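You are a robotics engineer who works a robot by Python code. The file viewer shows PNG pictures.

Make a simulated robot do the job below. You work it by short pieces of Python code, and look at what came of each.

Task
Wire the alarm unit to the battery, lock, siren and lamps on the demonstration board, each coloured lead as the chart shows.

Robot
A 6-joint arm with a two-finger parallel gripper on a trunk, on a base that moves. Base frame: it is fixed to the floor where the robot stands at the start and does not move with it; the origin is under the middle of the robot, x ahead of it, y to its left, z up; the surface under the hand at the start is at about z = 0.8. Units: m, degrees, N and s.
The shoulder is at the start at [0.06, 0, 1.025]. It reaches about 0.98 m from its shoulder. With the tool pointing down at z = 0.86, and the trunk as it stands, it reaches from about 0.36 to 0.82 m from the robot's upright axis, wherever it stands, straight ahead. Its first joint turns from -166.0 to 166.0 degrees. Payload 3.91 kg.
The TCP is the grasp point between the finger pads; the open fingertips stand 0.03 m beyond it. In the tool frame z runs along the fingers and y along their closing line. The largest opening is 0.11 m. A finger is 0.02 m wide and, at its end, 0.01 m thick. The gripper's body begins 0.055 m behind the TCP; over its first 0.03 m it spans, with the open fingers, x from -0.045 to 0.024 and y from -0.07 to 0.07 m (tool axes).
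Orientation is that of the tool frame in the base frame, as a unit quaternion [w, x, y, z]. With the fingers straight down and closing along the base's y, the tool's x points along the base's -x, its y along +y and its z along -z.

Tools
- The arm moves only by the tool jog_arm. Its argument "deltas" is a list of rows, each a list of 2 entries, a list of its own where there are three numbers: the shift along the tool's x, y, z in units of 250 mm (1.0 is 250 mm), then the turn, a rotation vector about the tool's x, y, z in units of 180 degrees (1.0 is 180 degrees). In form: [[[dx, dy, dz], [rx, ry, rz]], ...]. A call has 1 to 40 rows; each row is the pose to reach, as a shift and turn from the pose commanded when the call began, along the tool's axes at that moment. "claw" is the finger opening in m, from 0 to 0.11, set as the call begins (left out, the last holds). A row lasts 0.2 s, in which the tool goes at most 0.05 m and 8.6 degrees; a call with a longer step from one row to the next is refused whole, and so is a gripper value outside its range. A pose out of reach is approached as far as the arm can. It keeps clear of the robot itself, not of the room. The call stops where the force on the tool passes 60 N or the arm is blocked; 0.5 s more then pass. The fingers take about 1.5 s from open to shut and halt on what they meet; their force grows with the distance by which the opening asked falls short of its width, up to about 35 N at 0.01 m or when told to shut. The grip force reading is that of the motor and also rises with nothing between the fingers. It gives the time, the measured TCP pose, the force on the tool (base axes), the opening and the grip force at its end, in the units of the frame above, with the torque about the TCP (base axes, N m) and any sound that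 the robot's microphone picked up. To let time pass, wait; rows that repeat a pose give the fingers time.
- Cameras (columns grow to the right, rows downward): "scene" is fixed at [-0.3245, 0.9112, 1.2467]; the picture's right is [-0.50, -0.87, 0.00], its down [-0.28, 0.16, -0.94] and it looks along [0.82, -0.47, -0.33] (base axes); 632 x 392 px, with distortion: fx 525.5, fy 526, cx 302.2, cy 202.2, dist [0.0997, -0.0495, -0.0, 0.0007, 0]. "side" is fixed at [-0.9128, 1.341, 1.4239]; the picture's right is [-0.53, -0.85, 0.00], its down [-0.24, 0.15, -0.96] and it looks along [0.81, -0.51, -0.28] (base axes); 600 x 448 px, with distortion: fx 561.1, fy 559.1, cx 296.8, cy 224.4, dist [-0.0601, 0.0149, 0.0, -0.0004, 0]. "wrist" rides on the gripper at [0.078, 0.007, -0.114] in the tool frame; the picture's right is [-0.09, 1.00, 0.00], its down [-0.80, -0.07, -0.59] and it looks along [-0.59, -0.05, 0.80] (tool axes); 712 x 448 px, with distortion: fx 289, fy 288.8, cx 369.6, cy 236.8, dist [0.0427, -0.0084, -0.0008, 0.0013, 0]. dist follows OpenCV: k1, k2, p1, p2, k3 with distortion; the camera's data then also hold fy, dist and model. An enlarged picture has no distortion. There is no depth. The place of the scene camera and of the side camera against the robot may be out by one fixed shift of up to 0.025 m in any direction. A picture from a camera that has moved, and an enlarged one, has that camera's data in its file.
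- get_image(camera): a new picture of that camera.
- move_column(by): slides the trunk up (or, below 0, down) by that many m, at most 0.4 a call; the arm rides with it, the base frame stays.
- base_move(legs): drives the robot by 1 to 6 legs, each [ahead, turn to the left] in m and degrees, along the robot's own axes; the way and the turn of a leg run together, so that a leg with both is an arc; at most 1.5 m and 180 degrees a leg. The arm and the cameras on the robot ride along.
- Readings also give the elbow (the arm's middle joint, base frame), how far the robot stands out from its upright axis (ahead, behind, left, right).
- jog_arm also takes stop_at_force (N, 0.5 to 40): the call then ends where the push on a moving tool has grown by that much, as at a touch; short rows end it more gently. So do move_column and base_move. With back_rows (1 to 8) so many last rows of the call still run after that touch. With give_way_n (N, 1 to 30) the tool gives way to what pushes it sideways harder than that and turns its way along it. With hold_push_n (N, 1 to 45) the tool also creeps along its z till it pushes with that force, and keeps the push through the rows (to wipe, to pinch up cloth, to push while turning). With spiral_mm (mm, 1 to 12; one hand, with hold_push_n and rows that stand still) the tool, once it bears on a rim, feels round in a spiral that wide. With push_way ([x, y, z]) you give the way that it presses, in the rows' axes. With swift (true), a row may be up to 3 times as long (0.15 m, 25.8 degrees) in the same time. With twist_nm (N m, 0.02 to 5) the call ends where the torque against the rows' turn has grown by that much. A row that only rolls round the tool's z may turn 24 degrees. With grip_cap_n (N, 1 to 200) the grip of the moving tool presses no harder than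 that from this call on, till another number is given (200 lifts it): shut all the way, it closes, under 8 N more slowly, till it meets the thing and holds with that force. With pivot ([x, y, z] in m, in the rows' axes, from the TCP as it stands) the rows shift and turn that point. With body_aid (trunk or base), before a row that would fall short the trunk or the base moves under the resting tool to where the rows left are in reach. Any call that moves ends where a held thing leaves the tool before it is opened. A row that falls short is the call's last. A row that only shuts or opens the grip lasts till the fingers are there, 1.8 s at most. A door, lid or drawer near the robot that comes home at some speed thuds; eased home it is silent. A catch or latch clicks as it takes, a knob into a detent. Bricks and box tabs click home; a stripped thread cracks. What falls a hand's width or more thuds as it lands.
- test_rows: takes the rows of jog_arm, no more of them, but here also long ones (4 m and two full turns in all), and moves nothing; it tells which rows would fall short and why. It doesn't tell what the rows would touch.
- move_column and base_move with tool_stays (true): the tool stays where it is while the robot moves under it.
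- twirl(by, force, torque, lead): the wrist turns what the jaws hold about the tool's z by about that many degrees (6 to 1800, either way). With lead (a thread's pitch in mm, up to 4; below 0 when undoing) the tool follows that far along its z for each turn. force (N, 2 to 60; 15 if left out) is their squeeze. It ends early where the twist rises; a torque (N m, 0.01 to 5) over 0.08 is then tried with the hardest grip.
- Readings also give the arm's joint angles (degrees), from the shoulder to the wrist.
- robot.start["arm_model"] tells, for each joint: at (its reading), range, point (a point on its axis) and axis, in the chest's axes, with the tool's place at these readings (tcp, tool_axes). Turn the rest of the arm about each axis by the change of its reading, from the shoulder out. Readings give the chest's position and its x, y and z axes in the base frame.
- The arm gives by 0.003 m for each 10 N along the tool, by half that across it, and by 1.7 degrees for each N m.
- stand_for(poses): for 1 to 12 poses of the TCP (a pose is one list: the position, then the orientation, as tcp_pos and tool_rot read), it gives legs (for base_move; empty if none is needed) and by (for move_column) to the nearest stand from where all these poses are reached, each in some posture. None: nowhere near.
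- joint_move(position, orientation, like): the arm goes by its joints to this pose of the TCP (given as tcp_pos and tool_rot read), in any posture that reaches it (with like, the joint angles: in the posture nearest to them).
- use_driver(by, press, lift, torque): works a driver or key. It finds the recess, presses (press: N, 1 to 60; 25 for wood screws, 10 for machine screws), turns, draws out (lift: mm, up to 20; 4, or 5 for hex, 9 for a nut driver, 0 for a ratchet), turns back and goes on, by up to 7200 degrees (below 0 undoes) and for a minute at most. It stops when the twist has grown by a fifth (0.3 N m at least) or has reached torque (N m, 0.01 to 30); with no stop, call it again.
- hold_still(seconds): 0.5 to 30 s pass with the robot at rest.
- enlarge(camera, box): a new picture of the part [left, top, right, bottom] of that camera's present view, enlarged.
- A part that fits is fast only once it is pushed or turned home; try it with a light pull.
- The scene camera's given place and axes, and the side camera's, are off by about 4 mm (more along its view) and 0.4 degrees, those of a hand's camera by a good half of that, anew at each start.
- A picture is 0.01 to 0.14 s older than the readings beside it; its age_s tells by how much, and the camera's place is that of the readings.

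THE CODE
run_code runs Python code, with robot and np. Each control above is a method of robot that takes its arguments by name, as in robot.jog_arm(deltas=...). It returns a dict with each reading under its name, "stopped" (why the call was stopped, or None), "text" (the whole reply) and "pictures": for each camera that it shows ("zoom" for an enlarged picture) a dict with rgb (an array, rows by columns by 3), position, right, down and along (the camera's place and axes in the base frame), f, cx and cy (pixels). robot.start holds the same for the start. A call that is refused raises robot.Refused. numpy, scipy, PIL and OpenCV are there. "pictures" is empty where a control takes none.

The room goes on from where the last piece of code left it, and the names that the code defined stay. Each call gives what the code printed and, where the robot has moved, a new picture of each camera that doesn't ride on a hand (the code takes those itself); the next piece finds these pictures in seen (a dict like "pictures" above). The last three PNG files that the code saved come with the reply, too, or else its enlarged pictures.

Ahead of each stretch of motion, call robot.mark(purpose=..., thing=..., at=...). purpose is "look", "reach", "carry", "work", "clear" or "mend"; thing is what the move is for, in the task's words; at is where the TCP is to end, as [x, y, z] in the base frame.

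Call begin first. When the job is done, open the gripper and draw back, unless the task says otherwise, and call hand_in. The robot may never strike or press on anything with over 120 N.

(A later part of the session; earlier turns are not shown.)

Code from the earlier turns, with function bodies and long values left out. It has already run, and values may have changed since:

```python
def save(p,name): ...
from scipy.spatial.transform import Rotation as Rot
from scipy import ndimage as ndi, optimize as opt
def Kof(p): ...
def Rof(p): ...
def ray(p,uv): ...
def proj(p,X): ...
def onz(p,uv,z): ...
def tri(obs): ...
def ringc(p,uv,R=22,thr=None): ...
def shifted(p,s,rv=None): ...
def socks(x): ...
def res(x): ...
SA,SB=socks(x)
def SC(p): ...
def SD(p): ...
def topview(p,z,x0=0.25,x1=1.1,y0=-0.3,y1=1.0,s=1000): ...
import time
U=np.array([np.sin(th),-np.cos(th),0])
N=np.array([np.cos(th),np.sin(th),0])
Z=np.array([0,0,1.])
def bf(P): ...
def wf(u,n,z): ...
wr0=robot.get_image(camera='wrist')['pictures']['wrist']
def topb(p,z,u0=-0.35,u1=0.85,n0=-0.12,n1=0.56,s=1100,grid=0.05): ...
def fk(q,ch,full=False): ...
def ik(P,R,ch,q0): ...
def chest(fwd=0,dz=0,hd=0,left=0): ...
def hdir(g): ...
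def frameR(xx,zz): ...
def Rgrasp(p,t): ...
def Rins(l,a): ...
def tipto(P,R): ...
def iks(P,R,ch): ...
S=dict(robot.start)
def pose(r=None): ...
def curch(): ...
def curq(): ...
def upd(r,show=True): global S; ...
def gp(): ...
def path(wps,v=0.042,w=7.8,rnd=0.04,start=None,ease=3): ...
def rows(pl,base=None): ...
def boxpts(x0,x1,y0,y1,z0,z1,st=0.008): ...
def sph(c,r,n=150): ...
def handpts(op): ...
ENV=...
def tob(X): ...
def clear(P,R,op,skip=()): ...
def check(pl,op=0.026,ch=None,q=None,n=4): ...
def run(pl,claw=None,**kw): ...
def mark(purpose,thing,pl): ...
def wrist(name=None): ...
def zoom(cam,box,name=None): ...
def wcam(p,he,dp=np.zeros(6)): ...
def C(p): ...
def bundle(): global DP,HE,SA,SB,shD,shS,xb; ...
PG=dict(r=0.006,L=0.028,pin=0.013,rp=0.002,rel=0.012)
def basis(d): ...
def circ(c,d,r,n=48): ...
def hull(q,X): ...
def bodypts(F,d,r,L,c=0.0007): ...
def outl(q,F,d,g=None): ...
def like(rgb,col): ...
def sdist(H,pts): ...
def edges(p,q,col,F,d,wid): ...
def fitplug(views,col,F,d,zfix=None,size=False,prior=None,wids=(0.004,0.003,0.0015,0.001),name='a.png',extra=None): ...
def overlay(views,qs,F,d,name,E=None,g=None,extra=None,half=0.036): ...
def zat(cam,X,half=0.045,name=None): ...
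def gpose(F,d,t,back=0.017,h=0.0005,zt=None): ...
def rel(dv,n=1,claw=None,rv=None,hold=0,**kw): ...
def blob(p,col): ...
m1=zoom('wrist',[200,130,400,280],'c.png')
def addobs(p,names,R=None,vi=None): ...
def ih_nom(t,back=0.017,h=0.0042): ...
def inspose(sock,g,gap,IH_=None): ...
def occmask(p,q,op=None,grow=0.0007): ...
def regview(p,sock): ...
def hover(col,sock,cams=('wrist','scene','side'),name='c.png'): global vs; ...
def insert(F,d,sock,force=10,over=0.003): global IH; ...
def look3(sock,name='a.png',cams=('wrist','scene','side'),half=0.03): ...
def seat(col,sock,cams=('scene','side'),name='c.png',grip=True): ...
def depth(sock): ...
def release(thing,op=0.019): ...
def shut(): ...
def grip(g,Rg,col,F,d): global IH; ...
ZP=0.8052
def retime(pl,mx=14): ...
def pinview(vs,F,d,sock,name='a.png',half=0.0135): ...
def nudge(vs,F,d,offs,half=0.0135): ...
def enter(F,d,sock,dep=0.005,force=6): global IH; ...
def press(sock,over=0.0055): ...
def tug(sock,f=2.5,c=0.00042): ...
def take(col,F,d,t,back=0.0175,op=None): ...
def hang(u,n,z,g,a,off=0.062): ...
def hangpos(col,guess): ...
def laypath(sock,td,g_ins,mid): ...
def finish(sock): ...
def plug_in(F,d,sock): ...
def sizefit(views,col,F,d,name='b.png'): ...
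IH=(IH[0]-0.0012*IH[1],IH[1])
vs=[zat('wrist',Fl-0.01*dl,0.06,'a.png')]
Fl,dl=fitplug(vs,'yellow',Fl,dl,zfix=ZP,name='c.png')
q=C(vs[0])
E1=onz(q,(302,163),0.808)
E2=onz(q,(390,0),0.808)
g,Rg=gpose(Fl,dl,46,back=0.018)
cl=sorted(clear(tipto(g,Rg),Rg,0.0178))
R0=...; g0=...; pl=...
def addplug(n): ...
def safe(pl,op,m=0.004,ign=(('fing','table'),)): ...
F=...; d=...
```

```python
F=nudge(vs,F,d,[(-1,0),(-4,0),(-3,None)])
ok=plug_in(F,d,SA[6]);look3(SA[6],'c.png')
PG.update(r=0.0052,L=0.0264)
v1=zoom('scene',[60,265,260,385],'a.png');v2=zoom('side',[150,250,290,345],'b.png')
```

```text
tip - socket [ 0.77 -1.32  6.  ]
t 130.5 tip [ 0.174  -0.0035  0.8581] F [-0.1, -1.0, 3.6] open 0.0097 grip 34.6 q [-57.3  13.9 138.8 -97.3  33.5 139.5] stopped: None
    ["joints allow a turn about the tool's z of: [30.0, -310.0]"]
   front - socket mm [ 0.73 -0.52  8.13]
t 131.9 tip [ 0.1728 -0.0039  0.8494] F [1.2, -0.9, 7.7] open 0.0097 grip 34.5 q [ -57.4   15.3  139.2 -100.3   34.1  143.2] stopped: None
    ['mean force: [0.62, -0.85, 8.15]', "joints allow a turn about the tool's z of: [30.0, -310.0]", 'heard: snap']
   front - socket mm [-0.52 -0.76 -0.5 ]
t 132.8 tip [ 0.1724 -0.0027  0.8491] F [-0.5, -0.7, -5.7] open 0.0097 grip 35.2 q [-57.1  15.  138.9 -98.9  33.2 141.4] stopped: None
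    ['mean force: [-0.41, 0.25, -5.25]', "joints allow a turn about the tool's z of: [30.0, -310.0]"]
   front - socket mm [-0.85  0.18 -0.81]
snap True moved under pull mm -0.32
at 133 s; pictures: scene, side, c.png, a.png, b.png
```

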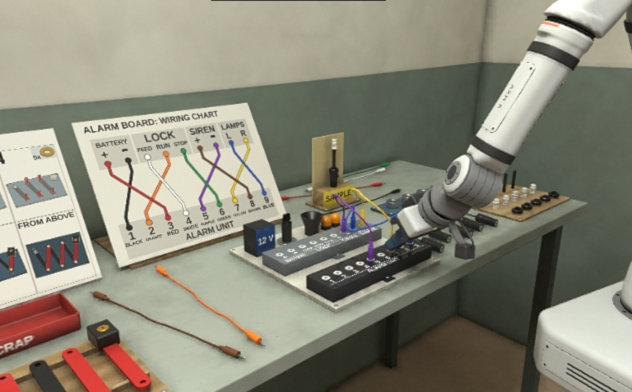

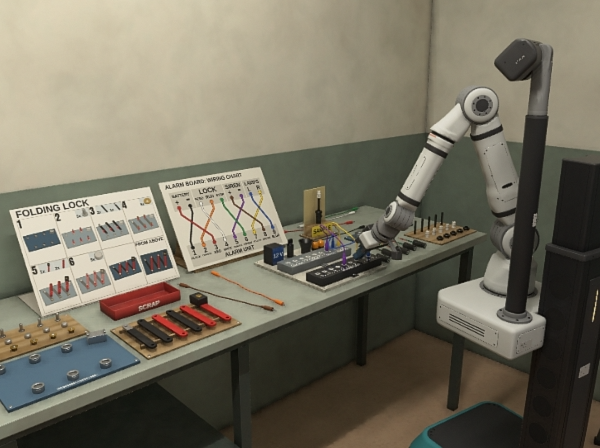

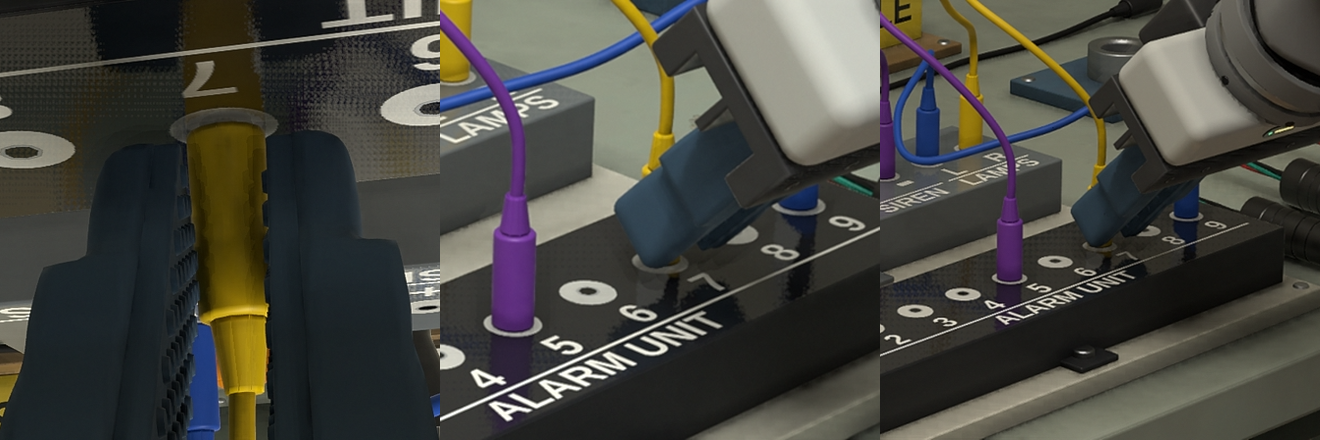

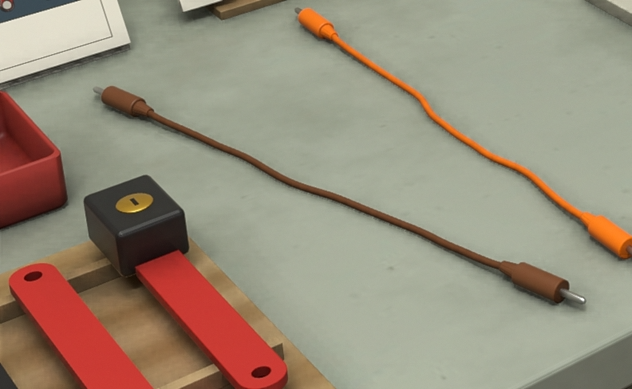

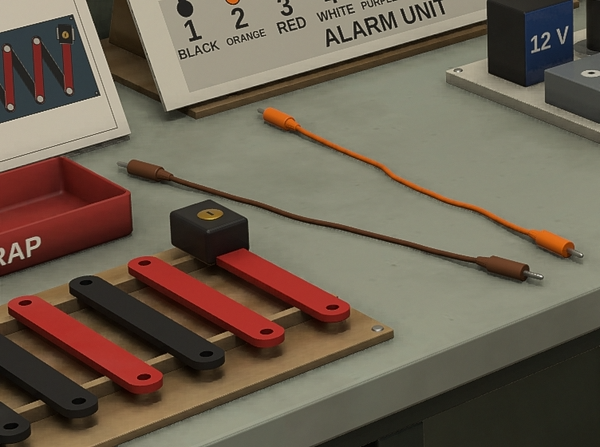

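```python
addplug('A7')
def lying(col,guess,d0,name):
    v=[zat('scene',guess,0.04),zat('side',guess,0.04)]
    return fitplug(v,col,guess+0.013*d0,d0,zfix=ZP,name=name,wids=(0.006,0.004,0.002,0.001))
Fbr,dbr=lying('brown',onz(C(v1),(123,100),ZP),hdir(14),'a.png')
Fbn,dbn=lying('brown',onz(C(v1),(538,283),ZP),hdir(196),'b.png')
For,dor=lying('orange',onz(C(v1),(316,23),ZP),hdir(0),'c.png')
for n,a,b in [('scrap corner top',(58,153),(131,194)),('keybox top BR',(150,177),(213,199)),('keybox top FR',(183,212),(247,220)),('chart2 corner',(129,44),(131,135))]:
    X,e=tri([(C(v1),a),(C(v2),b)]);print(n,bf(X),e[0])
print('scrap foot',bf(onz(C(v1),(66,205),0.8)),'scrap back',bf(onz(C(v1),(5,92),0.835)),'tray corner',bf(onz(C(v1),(190,241),0.805)),bf(onz(C(v2),(393,330),0.805)))
for fw in (0.10,0.12,0.14):
  for dz in (-0.07,0):
    ch=chest(fw,dz);g,Rg=gpose(Fbr,dbr,48);g2,R2=gpose(For,dor,48)
    print(fw,dz,iks(tipto(g,Rg),Rg,ch),iks(tipto(g2,R2),R2,ch))
```

```text
brown front [-0.3029  0.2732  0.8052] dir [-0.25   0.968 -0.001] r,L 0.0052 0.0264 n [68, 70] rms 0.40
brown front [-0.2176 -0.0469  0.8052] dir [ 0.256 -0.967 -0.003] r,L 0.0052 0.0264 n [70, 70] rms 0.40
orange front [-0.1753  0.2923  0.8052] dir [-0.011  1.     0.001] r,L 0.0052 0.0264 n [67, 68] rms 0.88
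scrap corner top [-0.3584  0.1819  0.8295] 0.0007155898099675374
keybox top BR [-0.3384  0.115   0.8396] 0.0005337753179841001
keybox top FR [-0.3373  0.0795  0.8366] 2.9082180688603562e-05
chart2 corner [-0.2709  0.3257  0.8052] 0.00023767151696621946
scrap foot [-0.3585  0.1835  0.8   ] scrap back [-0.3601  0.2542  0.835 ] tray corner [-0.3275  0.104   0.805 ] [-0.3264 -0.0536  0.805 ]
0.1 -0.07 None (array([-67.,  64.,  53., -57.,  47., -90.]), 51)
0.1 0 None (array([-67.,  70.,  52., -61.,  44., -84.]), 48)
0.12 -0.07 None (array([-68.,  62.,  56., -58.,  47., -88.]), 54)
0.12 0 None (array([-68.,  68.,  55., -62.,  44., -81.]), 50)
0.14 -0.07 (array([ -74.,   82.,   16.,  -43.,   55., -115.]), 14) (array([-70.,  61.,  59., -59.,  47., -85.]), 57)
0.14 0 None (array([-70.,  67.,  58., -63.,  45., -79.]), 51)
at 133 s; pictures: a.png, b.png, c.png
```

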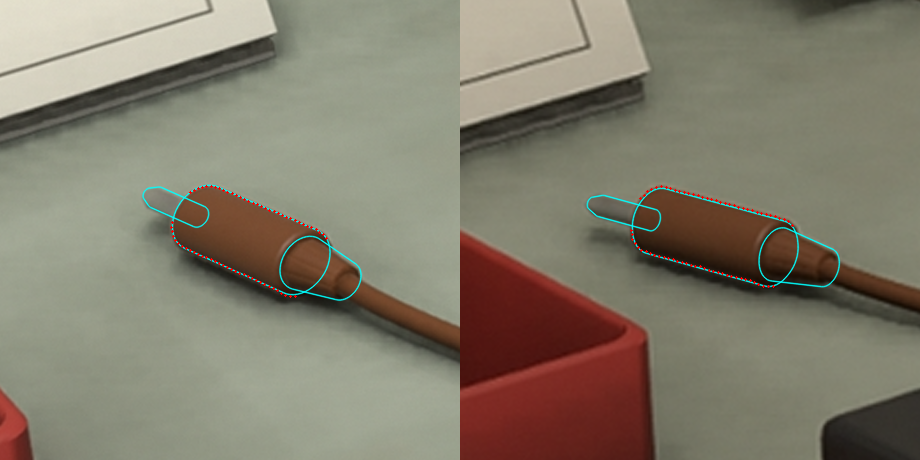

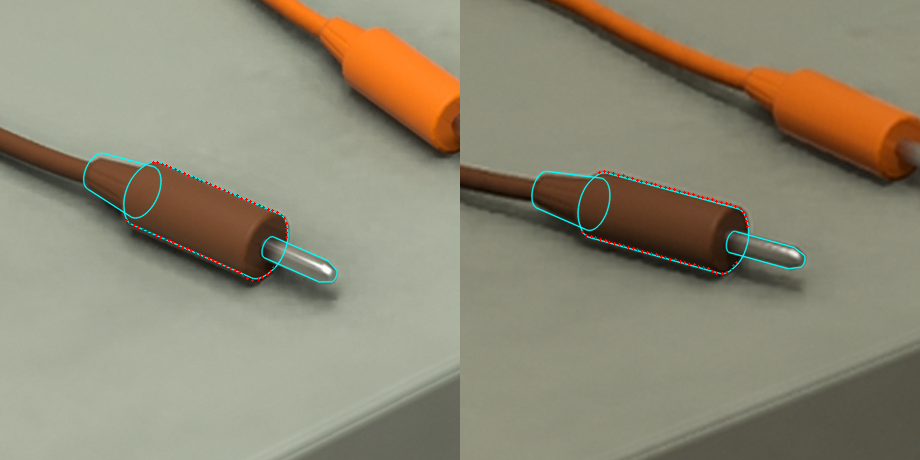

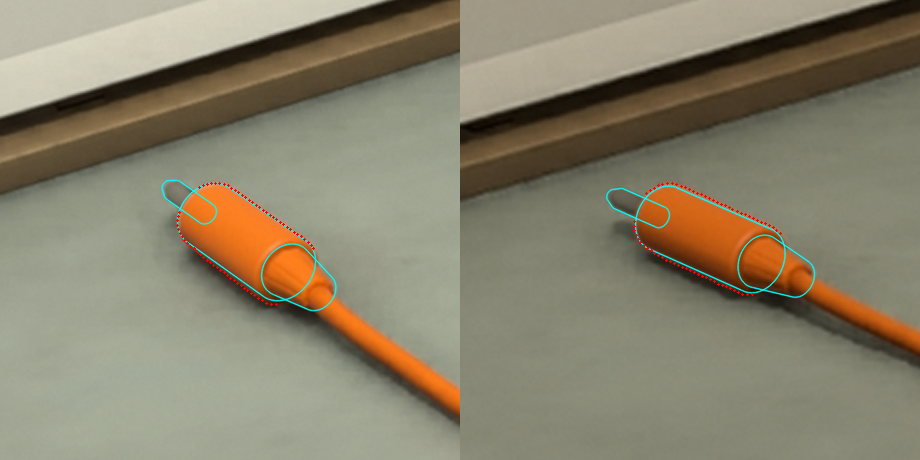

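```python
qq=wcam(dict(wr0,tcp=m1['tcp']),HE)
for n,uv,z in [('stool foot',(547,145),0),('stool foot',(608,76),0),('stool seat',(655,200),0.6),('crate',(598,290),0.0),('crate',(680,258),0.0),('crate top',(640,378),0.3),('base corner',(519,141),0.2),('base corner',(425,212),0.2),('chest FR',(545,205),0.79),('chest R',(580,235),0.79),('chest FL',(433,255),0.79),('chest back R',(595,290),0.79)]:
    X=onz(qq,uv,z);print(n,X,bf(X))
ENV['keybox']=(-.375,-.335,.075,.118,.8,.841);ENV['scrap']=(-.6,-.356,.18,.28,.8,.836);ENV['tray']=(-.6,-.325,-.055,.105,.8,.825);ENV['chart2']=(-.7,-.27,.322,.5,.8,1.1)
def arc(L,deg,x0=0,y0=0,h0=0):
    a=np.radians(deg);h=np.radians(h0);dx,dy=(L,0) if abs(a)<1e-6 else (L*np.sin(a)/a,L*(1-np.cos(a))/a)
    return x0+dx*np.cos(h)-dy*np.sin(h),y0+dx*np.sin(h)+dy*np.cos(h),h0+deg
xa,ya,ha=arc(0.12,30);chL=chest(xa,-0.07,ha,ya);print(xa,ya,bf(chL[0]))
g,Rg=gpose(Fbr,dbr,48);print(iks(tipto(g,Rg),Rg,chL));print([(round(float(d),4),a,b) for d,a,b in sorted(clear(tipto(g,Rg),Rg,0.022))[:5]])
for k,(P,R) in {'B6':inspose(SB[5],0,0),'B6+':inspose(SB[5],15,0),'A8':inspose(SA[7],180,0),'orange':gpose(For,dor,48)}.items(): print(k,iks(tipto(P,R),R,chL),iks(tipto(P,R),R,chest(0,-0.07)))
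```

```text
stool foot [-0.1403 -0.371   0.    ] [ 0.7275 -0.6679  0.    ]
stool foot [ 0.0105 -0.6331  0.    ] [ 1.0139 -0.5707  0.    ]
stool seat [-0.0934 -0.384   0.6   ] [ 0.7493 -0.6244  0.6   ]
crate [-1.2936 -0.3965  0.    ] [ 0.5294 -1.8043  0.    ]
crate [-1.2545 -0.8264  0.    ] [ 0.9588 -1.8491  0.    ]
crate top [-1.8801 -0.3674  0.3   ] [ 0.3873 -2.3742  0.3   ]
base corner [ 0.0604 -0.2236  0.2   ] [ 0.6217 -0.4425  0.2   ]
base corner [-0.0251  0.222   0.2   ] [ 0.168  -0.4401  0.2   ]
chest FR [ 0.2218 -0.084   0.79  ] [ 0.516  -0.2571  0.79  ]
chest R [ 0.0976 -0.1282  0.79  ] [ 0.5353 -0.3875  0.79  ]
chest FL [0.2274 0.1742 0.79  ] [ 0.2638 -0.2017  0.79  ]
chest back R [-0.1134 -0.1234  0.79  ] [ 0.4898 -0.5935  0.79  ]
0.11459155902616464 0.030704715700484133 [ 0.3827 -0.3401  0.955 ]
(array([-40.,  64.,  52., -55.,  39., -99.]), 50)
[(-0.0, 'fing', 'table'), (0.019, 'body', 'keybox'), (0.0191, 'body', 'scrap'), (0.0309, 'body', 'table'), (0.0323, 'fing', 'scrap')]
B6 (array([  -1.,   44.,   82.,   15.,   97., -164.]), 8) (array([ -31.,   66.,   39.,   16.,  118., -158.]), -3)
B6+ (array([  -5.,   46.,   79.,    7.,  100., -172.]), 0) (array([ -34.,   70.,   30.,    7.,  125., -170.]), -10)
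A8 (array([ -36.,   -1.,  160., -103.,   37.,  151.]), -13) (array([ -52.,   11.,  144., -112.,   31.,  146.]), 3)
orange (array([-35.,  54.,  73., -66.,  41., -78.]), 64) (array([ -60.,   77.,   26.,  -46.,   51., -110.]), 24)
at 133 s; pictures: none, as the robot has not moved
```

```python
def basepose(): x_,y_,h_=S['robot x, y, heading'];return x_,y_,h_
def future2now(P,R,L,deg):
    x0,y0,h0=basepose();x1,y1,h1=arc(L,deg,x0,y0,h0);Rz=Rot.from_euler('z',-deg,degrees=True).as_matrix()
    return Rz@(P-[x1,y1,0])+[x0,y0,0],Rz@R
THING='brown lead'
gf,Rf=future2now(wf(-0.24,0.17,0.98),Rgrasp(dbr,40),0.16,15);print(bf(gf))
release('yellow lead',0.018)
g0,R0=gp()
pl=retime(path([(g0-0.04*R0[:,2]+0.004*Z,R0),(wf(0.12,-0.07,0.95),Rins(hdir(-165),22)),(wf(0.0,-0.04,1.02),Rins(hdir(-90),0)),(gf,Rf)],rnd=0.05))
if safe(pl,0.018,m=0.002):
    mark('reach','brown lead',wf(-0.29,0.24,0.86));r=run(pl,claw=0.024)
    if r['stopped'] is None:
        r=upd(robot.base_move(legs=[[0.16,15]]));print(r['text'])
        wrist('a.png')
```

```text
[-0.1066  0.1609  0.98  ]
t 133.8 tip [ 0.1723 -0.0025  0.8492] F [-0.5, 1.0, -0.1] open 0.0174 grip 0.1 q [-57.1  15.1 138.8 -98.8  33.1 141.3] stopped: None
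    ['mean force: [0.1, -0.21, -0.41]', "joints allow a turn about the tool's z of: [30.0, -310.0]"]
33 rows; ik err 0.0000 qmin [ -64.    0.   66.  -99.   29. -109.] qmax [-57.  41. 139.   0.  75. 141.] maxstep [ 2.  5.  5. 10.  5. 13.] margin 8
   clear [(('fing', 'A7'), 0.0015), (('fing', 'blkA'), 0.0146), (('fing', 'A5'), 0.0291), (('fing', 'A9'), 0.036), (('fing', 'board'), 0.0416), (('fing', 'table'), 0.0506)]
NOT SAFE 0.0014807041282655364
at 134 s; pictures: scene, side
```

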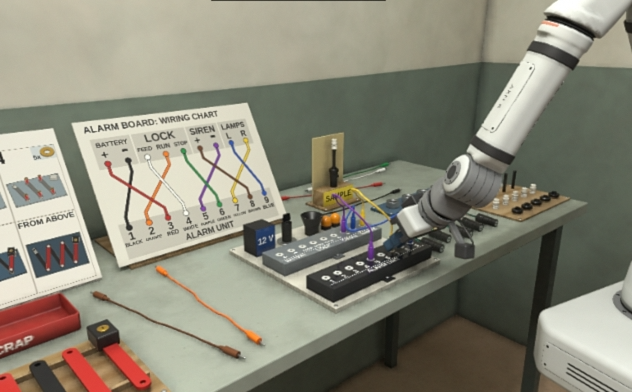

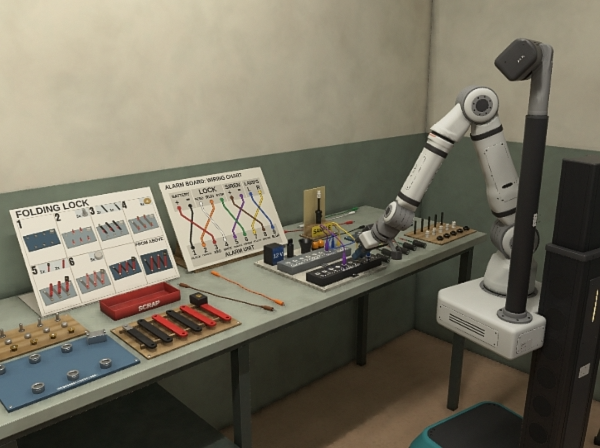

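```python
mark('reach','brown lead',wf(-0.29,0.24,0.86));r=run(pl,claw=0.024)
if r['stopped'] is None:
    r=upd(robot.base_move(legs=[[0.16,15]]));print(r['text'])
    wrist('a.png')
    seat('yellow',SA[6],name='b.png',grip=False)
```

```text
t 140.9 tip [-0.1063  0.1606  0.9821] F [-0.3, -0.7, 1.2] open 0.0237 grip 0.0 q [ -62.3   41.1   66.   -39.5   53.1 -109.2] stopped: None
    ["joints allow a turn about the tool's z of: [280.0, -60.0]"]
   off aim mm [-0.3 -0.2  2.1] deg 0.47
t 143.0 tip [-0.2308  0.1675  0.9819] F [0.4, 0.1, 0.1] open 0.0237 grip 0.0 q [ -62.3   40.9   66.2  -39.7   52.9 -109. ] stopped: None
time_s: 143.0
tcp_pos: [0.4781, 0.7234, 1.0025]
tool_rot: [-0.075, 0.916, 0.206, 0.336]
contact_force: [0.4, 0.1, 0.1]
wrist_torque: [-0.01, 0.01, -0.01]
opening: 0.0237
finger_force: 0.0
joint angles: [-62.3, 40.9, 0.0, 66.2, -39.7, 52.9, -109.0]
elbow: [0.2795, 0.311, 1.2338]
trunk travel left (down, up): [-0.38, 0.23]
robot x, y, heading: [0.1587, 0.0103, 15.1]
stands out: [0.525, 0.26, 0.656, 0.263]
chest position: [0.1588, 0.0123, 0.9545]
chest axes: [[0.9655, 0.2605, -0.0002], [-0.2605, 0.9655, -0.0002], [0.0002, 0.0002, 1.0]]
yellow front [0.1744 0.0014 0.8363] dir [-0.006 -0.015 -1.   ] r,L 0.0052 0.0264 n [71, 71] rms 1.06
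gap mm 0.34
at 143 s; pictures: scene, side, a.png, b.png
```

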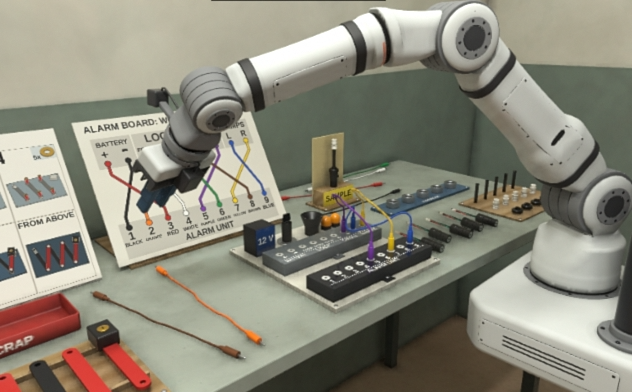

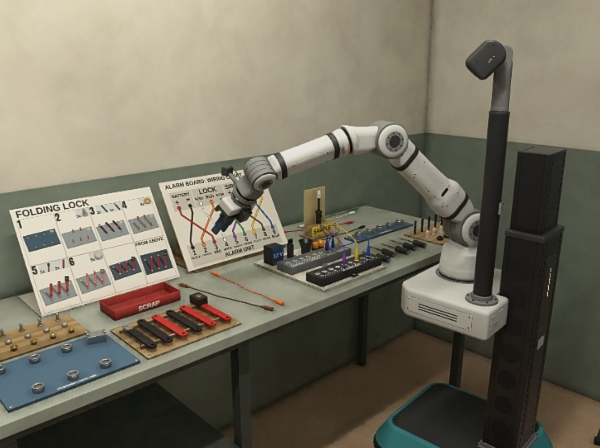

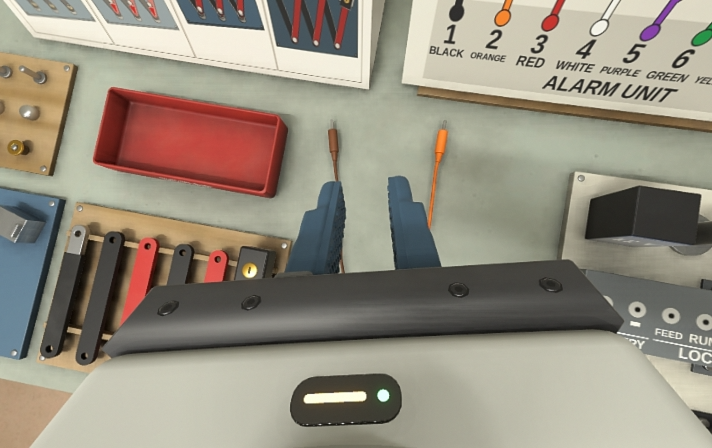

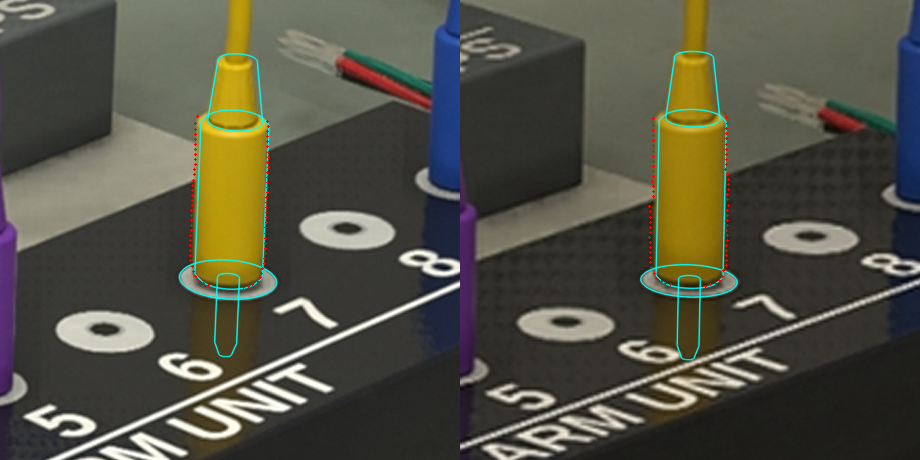

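```python
g,Rg=gpose(Fbr,dbr,48)
pl=retime(path([(g+0.06*Z-0.01*dbr,Rg),(g+0.03*Z,Rg)],v=0.03,rnd=0.04));pl+=[pl[-1]]*2
if safe(pl,0.024):
    mark('reach','brown lead',pl);r=run(pl)
    vs=[zat('wrist',Fbr,0.04)]
    Fl,dl=fitplug(vs,'brown',Fbr,dbr,zfix=ZP,name='c.png')
    _=zoom('scene',[300,170,440,270],'a.png');_=zoom('side',[290,215,390,285],'b.png')
```

```text
11 rows; ik err 0.0000 qmin [ -62.   41.   44.  -50.   47. -109.] qmax [ -59.   66.   66.  -40.   53. -103.] maxstep [0. 4. 4. 2. 1. 1.] margin 42
   clear [(('fing', 'table'), 0.03), (('fing', 'scrap'), 0.0339), (('body', 'scrap'), 0.0377), (('body', 'keybox'), 0.0409), (('fing', 'chart2'), 0.0468), (('body', 'table'), 0.0609)]
t 145.3 tip [-0.299   0.2607  0.8406] F [0.3, -0.6, -0.3] open 0.0237 grip 0.1 q [ -59.2   65.7   44.3  -50.4   46.4 -102.8] stopped: None
    ['mean force: [-0.02, 0.31, -0.39]', "joints allow a turn about the tool's z of: [270.0, -70.0]"]
   off aim mm [-0.2 -0.8  1.2] deg 0.10
brown front [-0.3035  0.2744  0.8052] dir [-0.256  0.967 -0.   ] r,L 0.0052 0.0264 n [71] rms 0.45
at 145 s; pictures: scene, side, c.png, a.png, b.png
```

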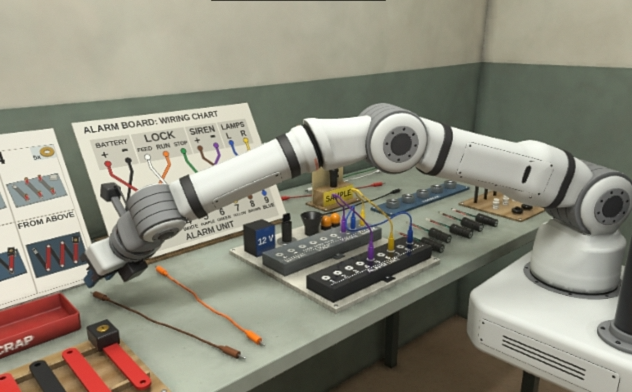

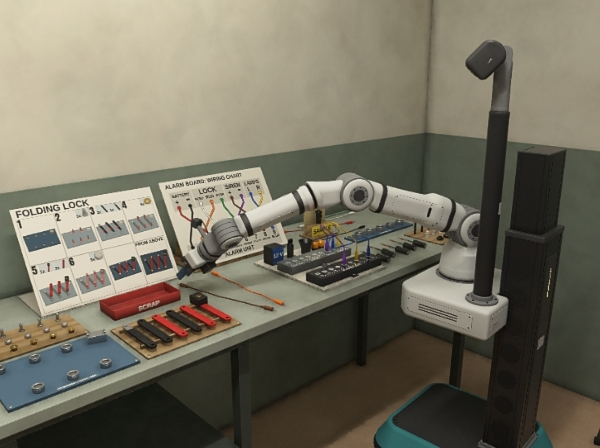

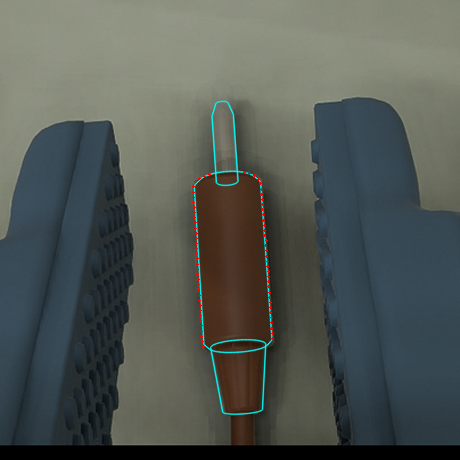

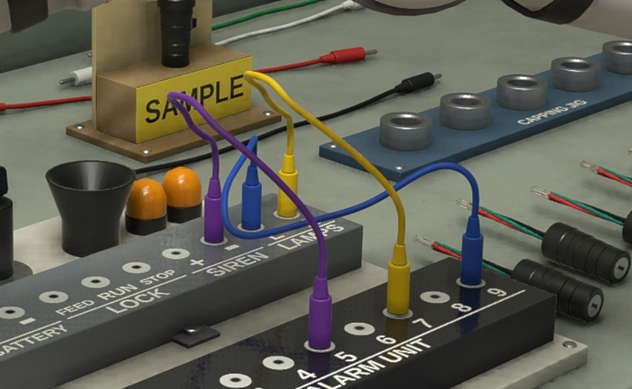

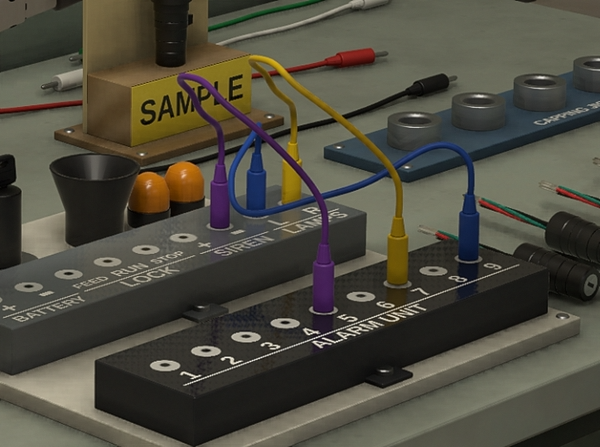

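```python
a1=zoom('scene',[300,170,440,270]);a2=zoom('side',[290,215,390,285])
for n,a,b in [('purple apex',(171,96),(181,77)),('yellow apex',(247,75),(252,59)),('blue low',(240,233),(243,213))]:
    X,e=tri([(C(a1),a),(C(a2),b)]);print(n,bf(X),e[0])
take('brown',Fl,dl,48)
```

```text
purple apex [0.0956 0.0854 0.9474] 0.00010171779965110014
yellow apex [0.1506 0.0868 0.9461] 6.288087786161955e-05
blue low [0.1527 0.0923 0.8577] 0.0008743787294212974
5 rows; ik err 0.0000 qmin [ -59.   66.   44.  -52.   45. -103.] qmax [ -59.   68.   44.  -50.   46. -101.] maxstep [0. 1. 0. 1. 1. 1.] margin 42
   clear [(('fing', 'table'), 0.0011), (('body', 'scrap'), 0.0197), (('body', 'keybox'), 0.0202)]
t 146.4 tip [-0.2999  0.262   0.8096] F [0.8, -0.1, 0.1] open 0.0237 grip 0.1 q [ -59.1   68.1   44.1  -51.9   44.5 -101. ] stopped: None
    ["joints allow a turn about the tool's z of: [270.0, -70.0]"]
   off aim mm [ 0.3 -0.2 -0.9] deg 0.18
   correct mm [-0.3  0.2  0.3]
t 147.2 tip [-0.2997  0.2621  0.8096] F [0.5, -0.9, 1.0] open 0.0097 grip 35.1 q [ -59.1   68.1   44.   -52.    44.6 -101. ] stopped: None
    ['mean force: [-0.07, -0.36, 1.01]', "joints allow a turn about the tool's z of: [270.0, -70.0]"]
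   corner z 0.8002 in hand (array([0.0054, 0.    , 0.0395]), array([0.6707, 0.    , 0.7417]))
at 147 s; pictures: scene, side, c.png
```

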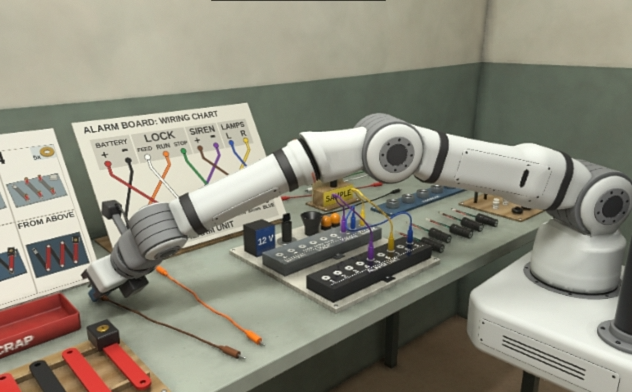

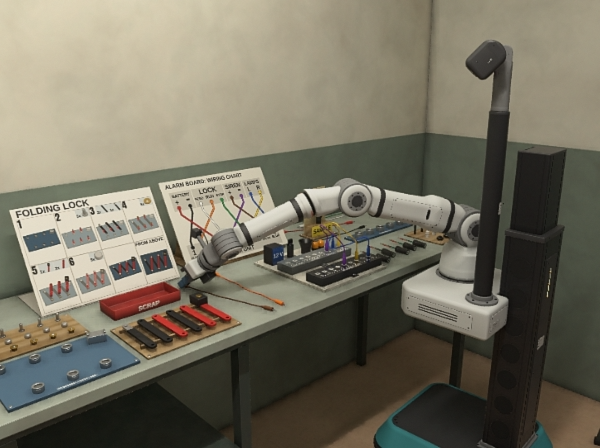

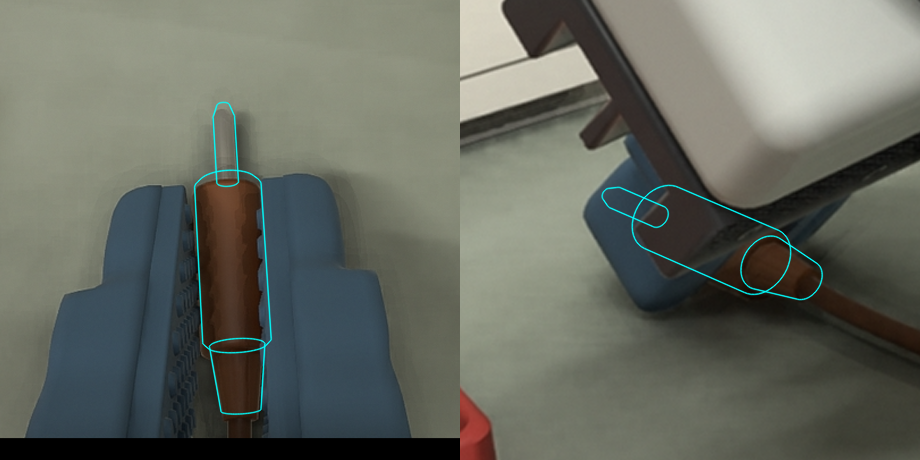

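```python
IH=(IH[0]-0.0012*IH[1],IH[1])
g0,R0=gp()
pl=retime(path([(g0+0.04*Z-0.008*dl,R0),(wf(-0.268,0.17,0.99),Rgrasp(hdir(12),45)),(wf(-0.228,0.06,1.11),Rgrasp(hdir(8),38)),(wf(-0.19,0.065,1.15),Rgrasp(hdir(4),25)),hang(-0.10,0.05,1.11,0,0)],v=0.03,ease=6,rnd=0.05));pl+=[pl[-1]]
if safe(pl,0.01):
    mark('carry','brown lead',pl);r=run(pl)
    G=wf(-0.10,0.05,0.877)
    v=zat('scene',G,0.08,'a.png');w=zat('wrist',G,0.06,'b.png')
```

```text
24 rows; ik err 0.0000 qmin [ -71.   33.   44.  -52.   45. -125.] qmax [ -51.   68.   57.   -0.   96. -101.] maxstep [4. 3. 5. 7. 7. 4.] margin 19
   clear [(('fing', 'table'), 0.005), (('body', 'scrap'), 0.023), (('body', 'keybox'), 0.023), (('body', 'table'), 0.036), (('fing', 'scrap'), 0.0389), (('body', 'tray'), 0.0433)]
t 152.5 tip [-0.1006  0.112   1.1097] F [-0.7, 0.4, 0.0] open 0.0097 grip 35.2 q [ -51.3   33.7   50.5   -0.2   95.9 -124.8] stopped: None
    ["joints allow a turn about the tool's z of: [290.0, -40.0]"]
   off aim mm [-0.2  0.6 -0.3] deg 0.21
at 153 s; pictures: scene, side, a.png, b.png
```

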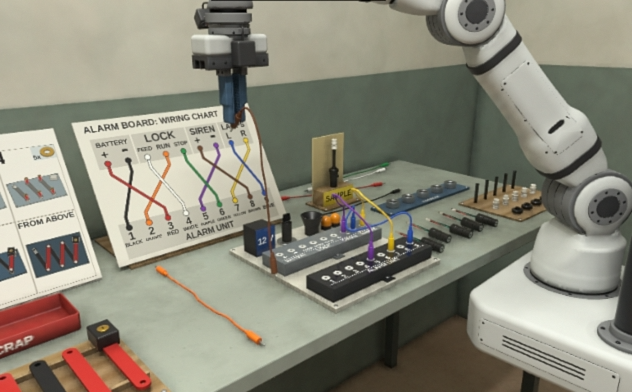

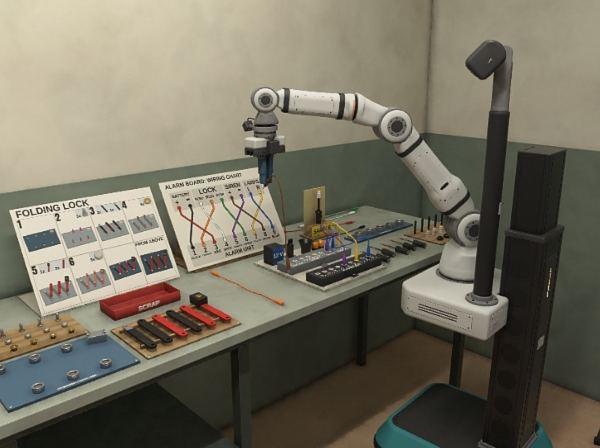

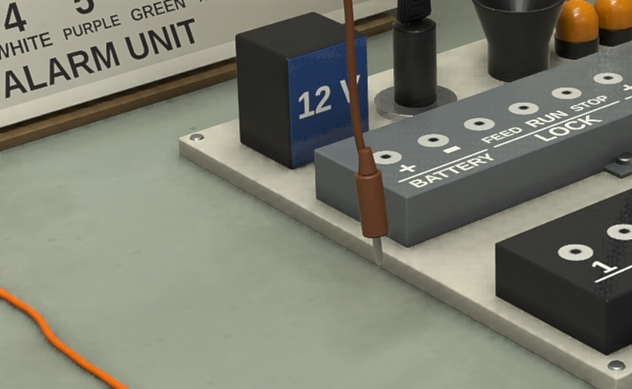

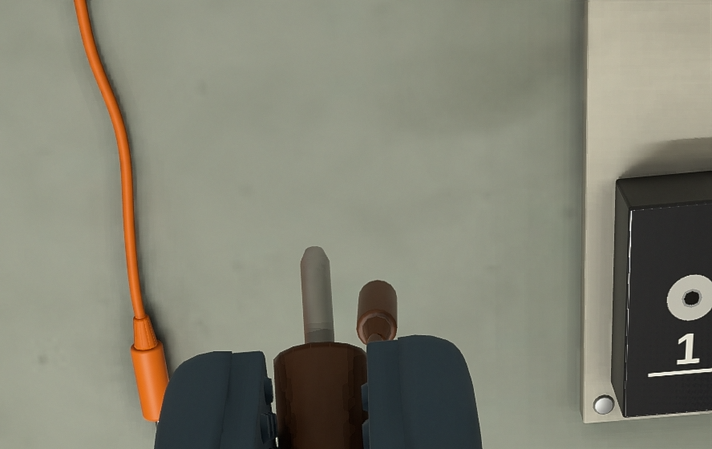

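```python
def watch(col,G,n=10):
    out=[]
    for i in range(n):
        v=zat('scene',G,0.06);m=like(v['rgb'],col)>.5;m[:60]=0
        dt=ndi.distance_transform_edt(m);k=dt>0.8*dt.max();yy,xx=np.nonzero(k);out.append((xx.mean(),yy.mean()))
    sc=v['f']/((G-v['position'])@v['along']);o=(np.array(out)-proj(C(v),G)[0])/sc*1000
    print(o.round(1).T);save(v,'a.png');return o
t0=time.time();watch('brown',G,14);print(time.time()-t0)
```

```text
[[6.1 6.1 6.1 6.1 6.1 6.1 6.1 6.1 6.1 6.1 6.1 6.1 6.1 6.1]
 [1.4 1.6 1.4 1.5 1.4 1.4 1.4 1.3 1.3 1.4 1.4 1.3 1.5 1.4]]
13.39048957824707
at 155 s; pictures: a.png
```

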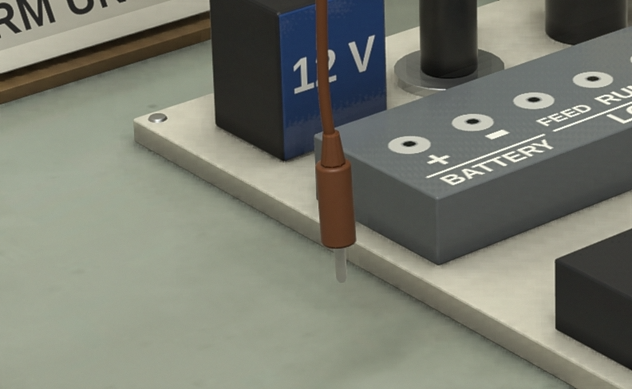

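```python
g0,R0=gp()
def layleft(sock,td,g_ins=0,mid=None):
    gh,Rh=inspose(sock,g_ins,0.008);u0,n0=td;us=bf(sock)[0]
    a=wf(u0,n0+0.064,1.072);b=wf(u0+0.06,n0+0.066,1.04)
    m=mid if mid is not None else wf(0.5*(u0+0.06)+0.5*(us-0.04),0.5*(n0+0.066)+0.5*0.16,0.975)
    return retime(path([(a,Rins(hdir(g_ins),0)),(b,Rins(hdir(g_ins),3)),(m,Rins(hdir(g_ins),15)),(gh+0.04*Z-0.035*U+0.018*N,Rins(hdir(g_ins),32)),(gh+0.014*Z,Rh),(gh,Rh)],v=0.022,ease=4,rnd=0.02))
pl=layleft(SB[5],(-0.105,0.056));pl+=[pl[-1]]*2
if safe(pl,0.01):
    mark('carry','brown lead',pl);r=run(pl)
    _=zoom('scene',[220,180,420,310],'b.png')
    F,d=hover('brown',SB[5]);pinview(vs,F,d,SB[5])
```

```text
23 rows; ik err 0.0000 qmin [ -51.   27.   50.   -0.   81. -160.] qmax [ -22.   39.   90.   17.   96. -125.] maxstep [2. 2. 5. 2. 3. 3.] margin 12
   clear [(('fing', 'B7'), 0.0087), (('fing', 'blkB'), 0.0237), (('fing', 'horn'), 0.0315), (('body', 'key'), 0.0327), (('fing', 'B8'), 0.0356), (('fing', 'key'), 0.0378)]
t 160.0 tip [0.1447 0.1353 0.8693] F [0.0, 0.2, -0.7] open 0.0097 grip 34.4 q [ -22.2   38.9   89.8   17.2   90.2 -160.1] stopped: None
    ['mean force: [0.1, 0.18, -0.09]', "joints allow a turn about the tool's z of: [330.0, -10.0]"]
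   off aim mm [-0.8  0.4  0.8] deg 0.26
wrist ring not registered 2.03; scene ring not registered None; side ring not registered None; 
brown front [0.1437 0.1317 0.8577] dir [-0.003  0.016 -1.   ] r,L 0.0052 0.0264 n [4, 13, 1] rms 0.47
tip - socket (u,n,z) mm [-1.49  0.33  8.78] tilt 0.9 in hand [ 0.005  -0.0009  0.038 ] [ 0.6801 -0.0004  0.7331]
px per mm 17.0
at 160 s; pictures: scene, side, b.png, c.png, a.png
```

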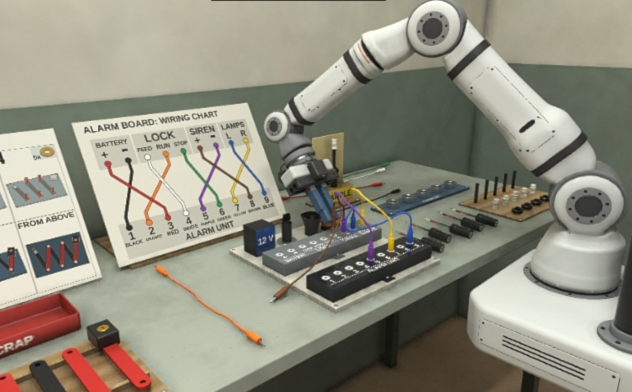

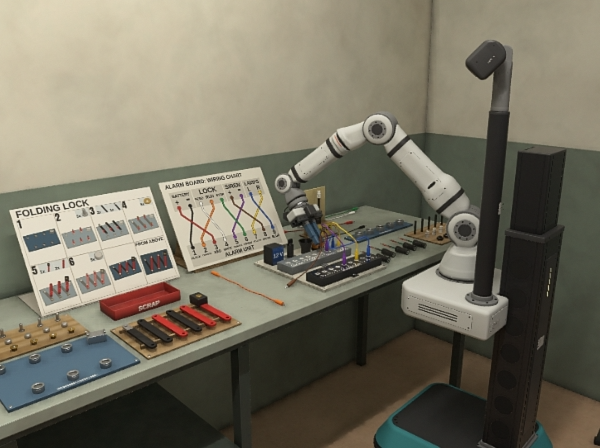

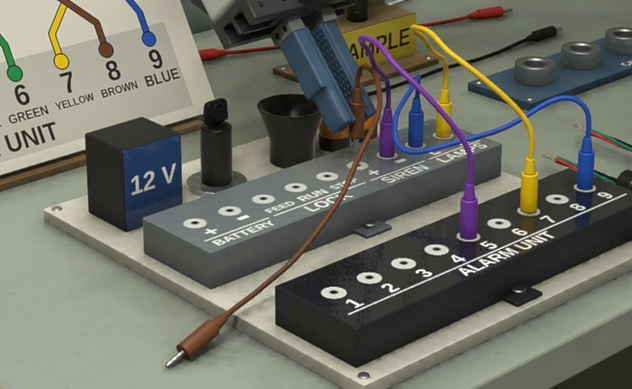

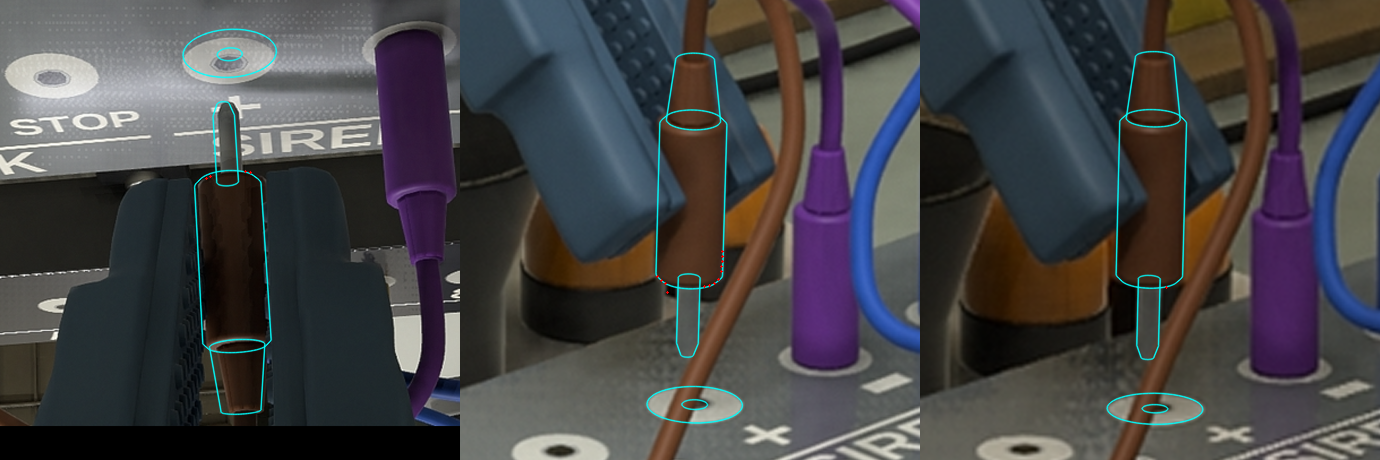

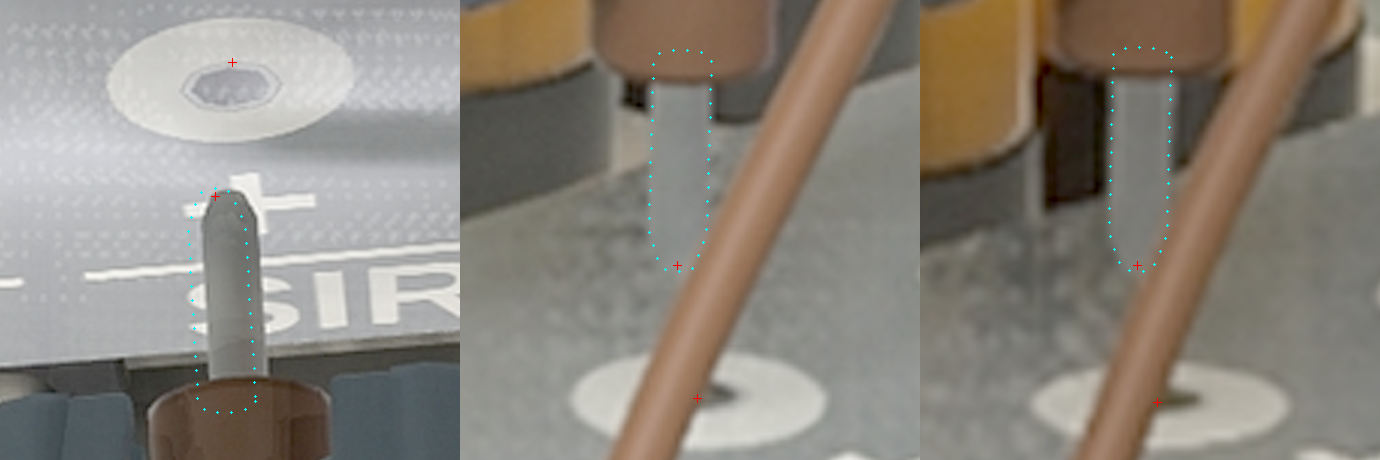

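```python
def finish(sock,c=0.00042,over=0.0058):
    r=press(sock,over);snap='snap' in r['text']
    P,R=pose();z0=(P+R@IH[0]-sock)[2]
    if r['stopped'] is not None or z0>0.0012: print('CHECK');return False
    tug(sock,2.5,c);P,R=pose();z1=(P+R@IH[0]-sock)[2]
    print('snap',snap,'moved under pull mm %.2f'%((z1-z0)*1e3));return z1-z0<0.0008 and snap
def plug_in(F,d,sock,c=0.00042):
    r=enter(F,d,sock,dep=0.004,force=10)
    if r['stopped'] is not None: print('STOPPED');return False
    return finish(sock,c)
F=nudge(vs,F,d,[(14,-18),(-2,-3),(-1,-2)])
ok=plug_in(F,d,SB[5]);seat('brown',SB[5])
G=wf(-0.065,0.05,ZP)
v1=zat('scene',G,0.04,'a.png');v2=zat('side',G,0.04)
c0=onz(C(v1),blob(v1,'brown'),0.807);print(bf(c0))
Fl,dl=fitplug([v1,v2],'brown',c0+0.013*hdir(100),hdir(100),name='b.png',wids=(0.006,0.004,0.002,0.001),prior=lambda f,dd:[(f[2]-0.8054)/0.0004])
```

```text
tip - socket [-0.53  1.44  8.35]
t 161.7 tip [0.1454 0.1338 0.8561] F [1.7, -1.3, 2.0] open 0.0097 grip 34.8 q [ -22.2   39.7   90.5   17.2   88.8 -160.4] stopped: None
    ["joints allow a turn about the tool's z of: [330.0, -10.0]"]
   front - socket mm [ 0.2  -0.34  8.15]
t 163.1 tip [0.1457 0.1343 0.8463] F [-1.0, -0.1, 12.2] open 0.0097 grip 35.1 q [ -22.1   40.9   90.4   17.3   88.2 -160.9] stopped: None
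    ['mean force: [-0.66, -0.11, 10.98]', "joints allow a turn about the tool's z of: [330.0, -10.0]", 'heard: snap']
   front - socket mm [ 0.45  0.06 -1.69]
t 163.9 tip [0.1458 0.1341 0.8465] F [1.5, 2.7, -4.8] open 0.0097 grip 35.3 q [ -22.2   40.2   91.1   17.2   87.4 -160.8] stopped: None
    ['mean force: [1.28, 2.14, -5.16]', "joints allow a turn about the tool's z of: [330.0, -10.0]"]
   front - socket mm [ 0.6  -0.03 -1.51]
snap True moved under pull mm 0.18
brown front [0.1454 0.1314 0.8356] dir [-0.017  0.011 -1.   ] r,L 0.0052 0.0264 n [21, 21] rms 0.42
gap mm -0.35
[-0.0603  0.0489  0.807 ]
brown front [-0.0762  0.0475  0.8054] dir [-0.987 -0.012 -0.16 ] r,L 0.0052 0.0264 n [71, 70] rms 0.25
at 164 s; pictures: scene, side, c.png, a.png, b.png
```

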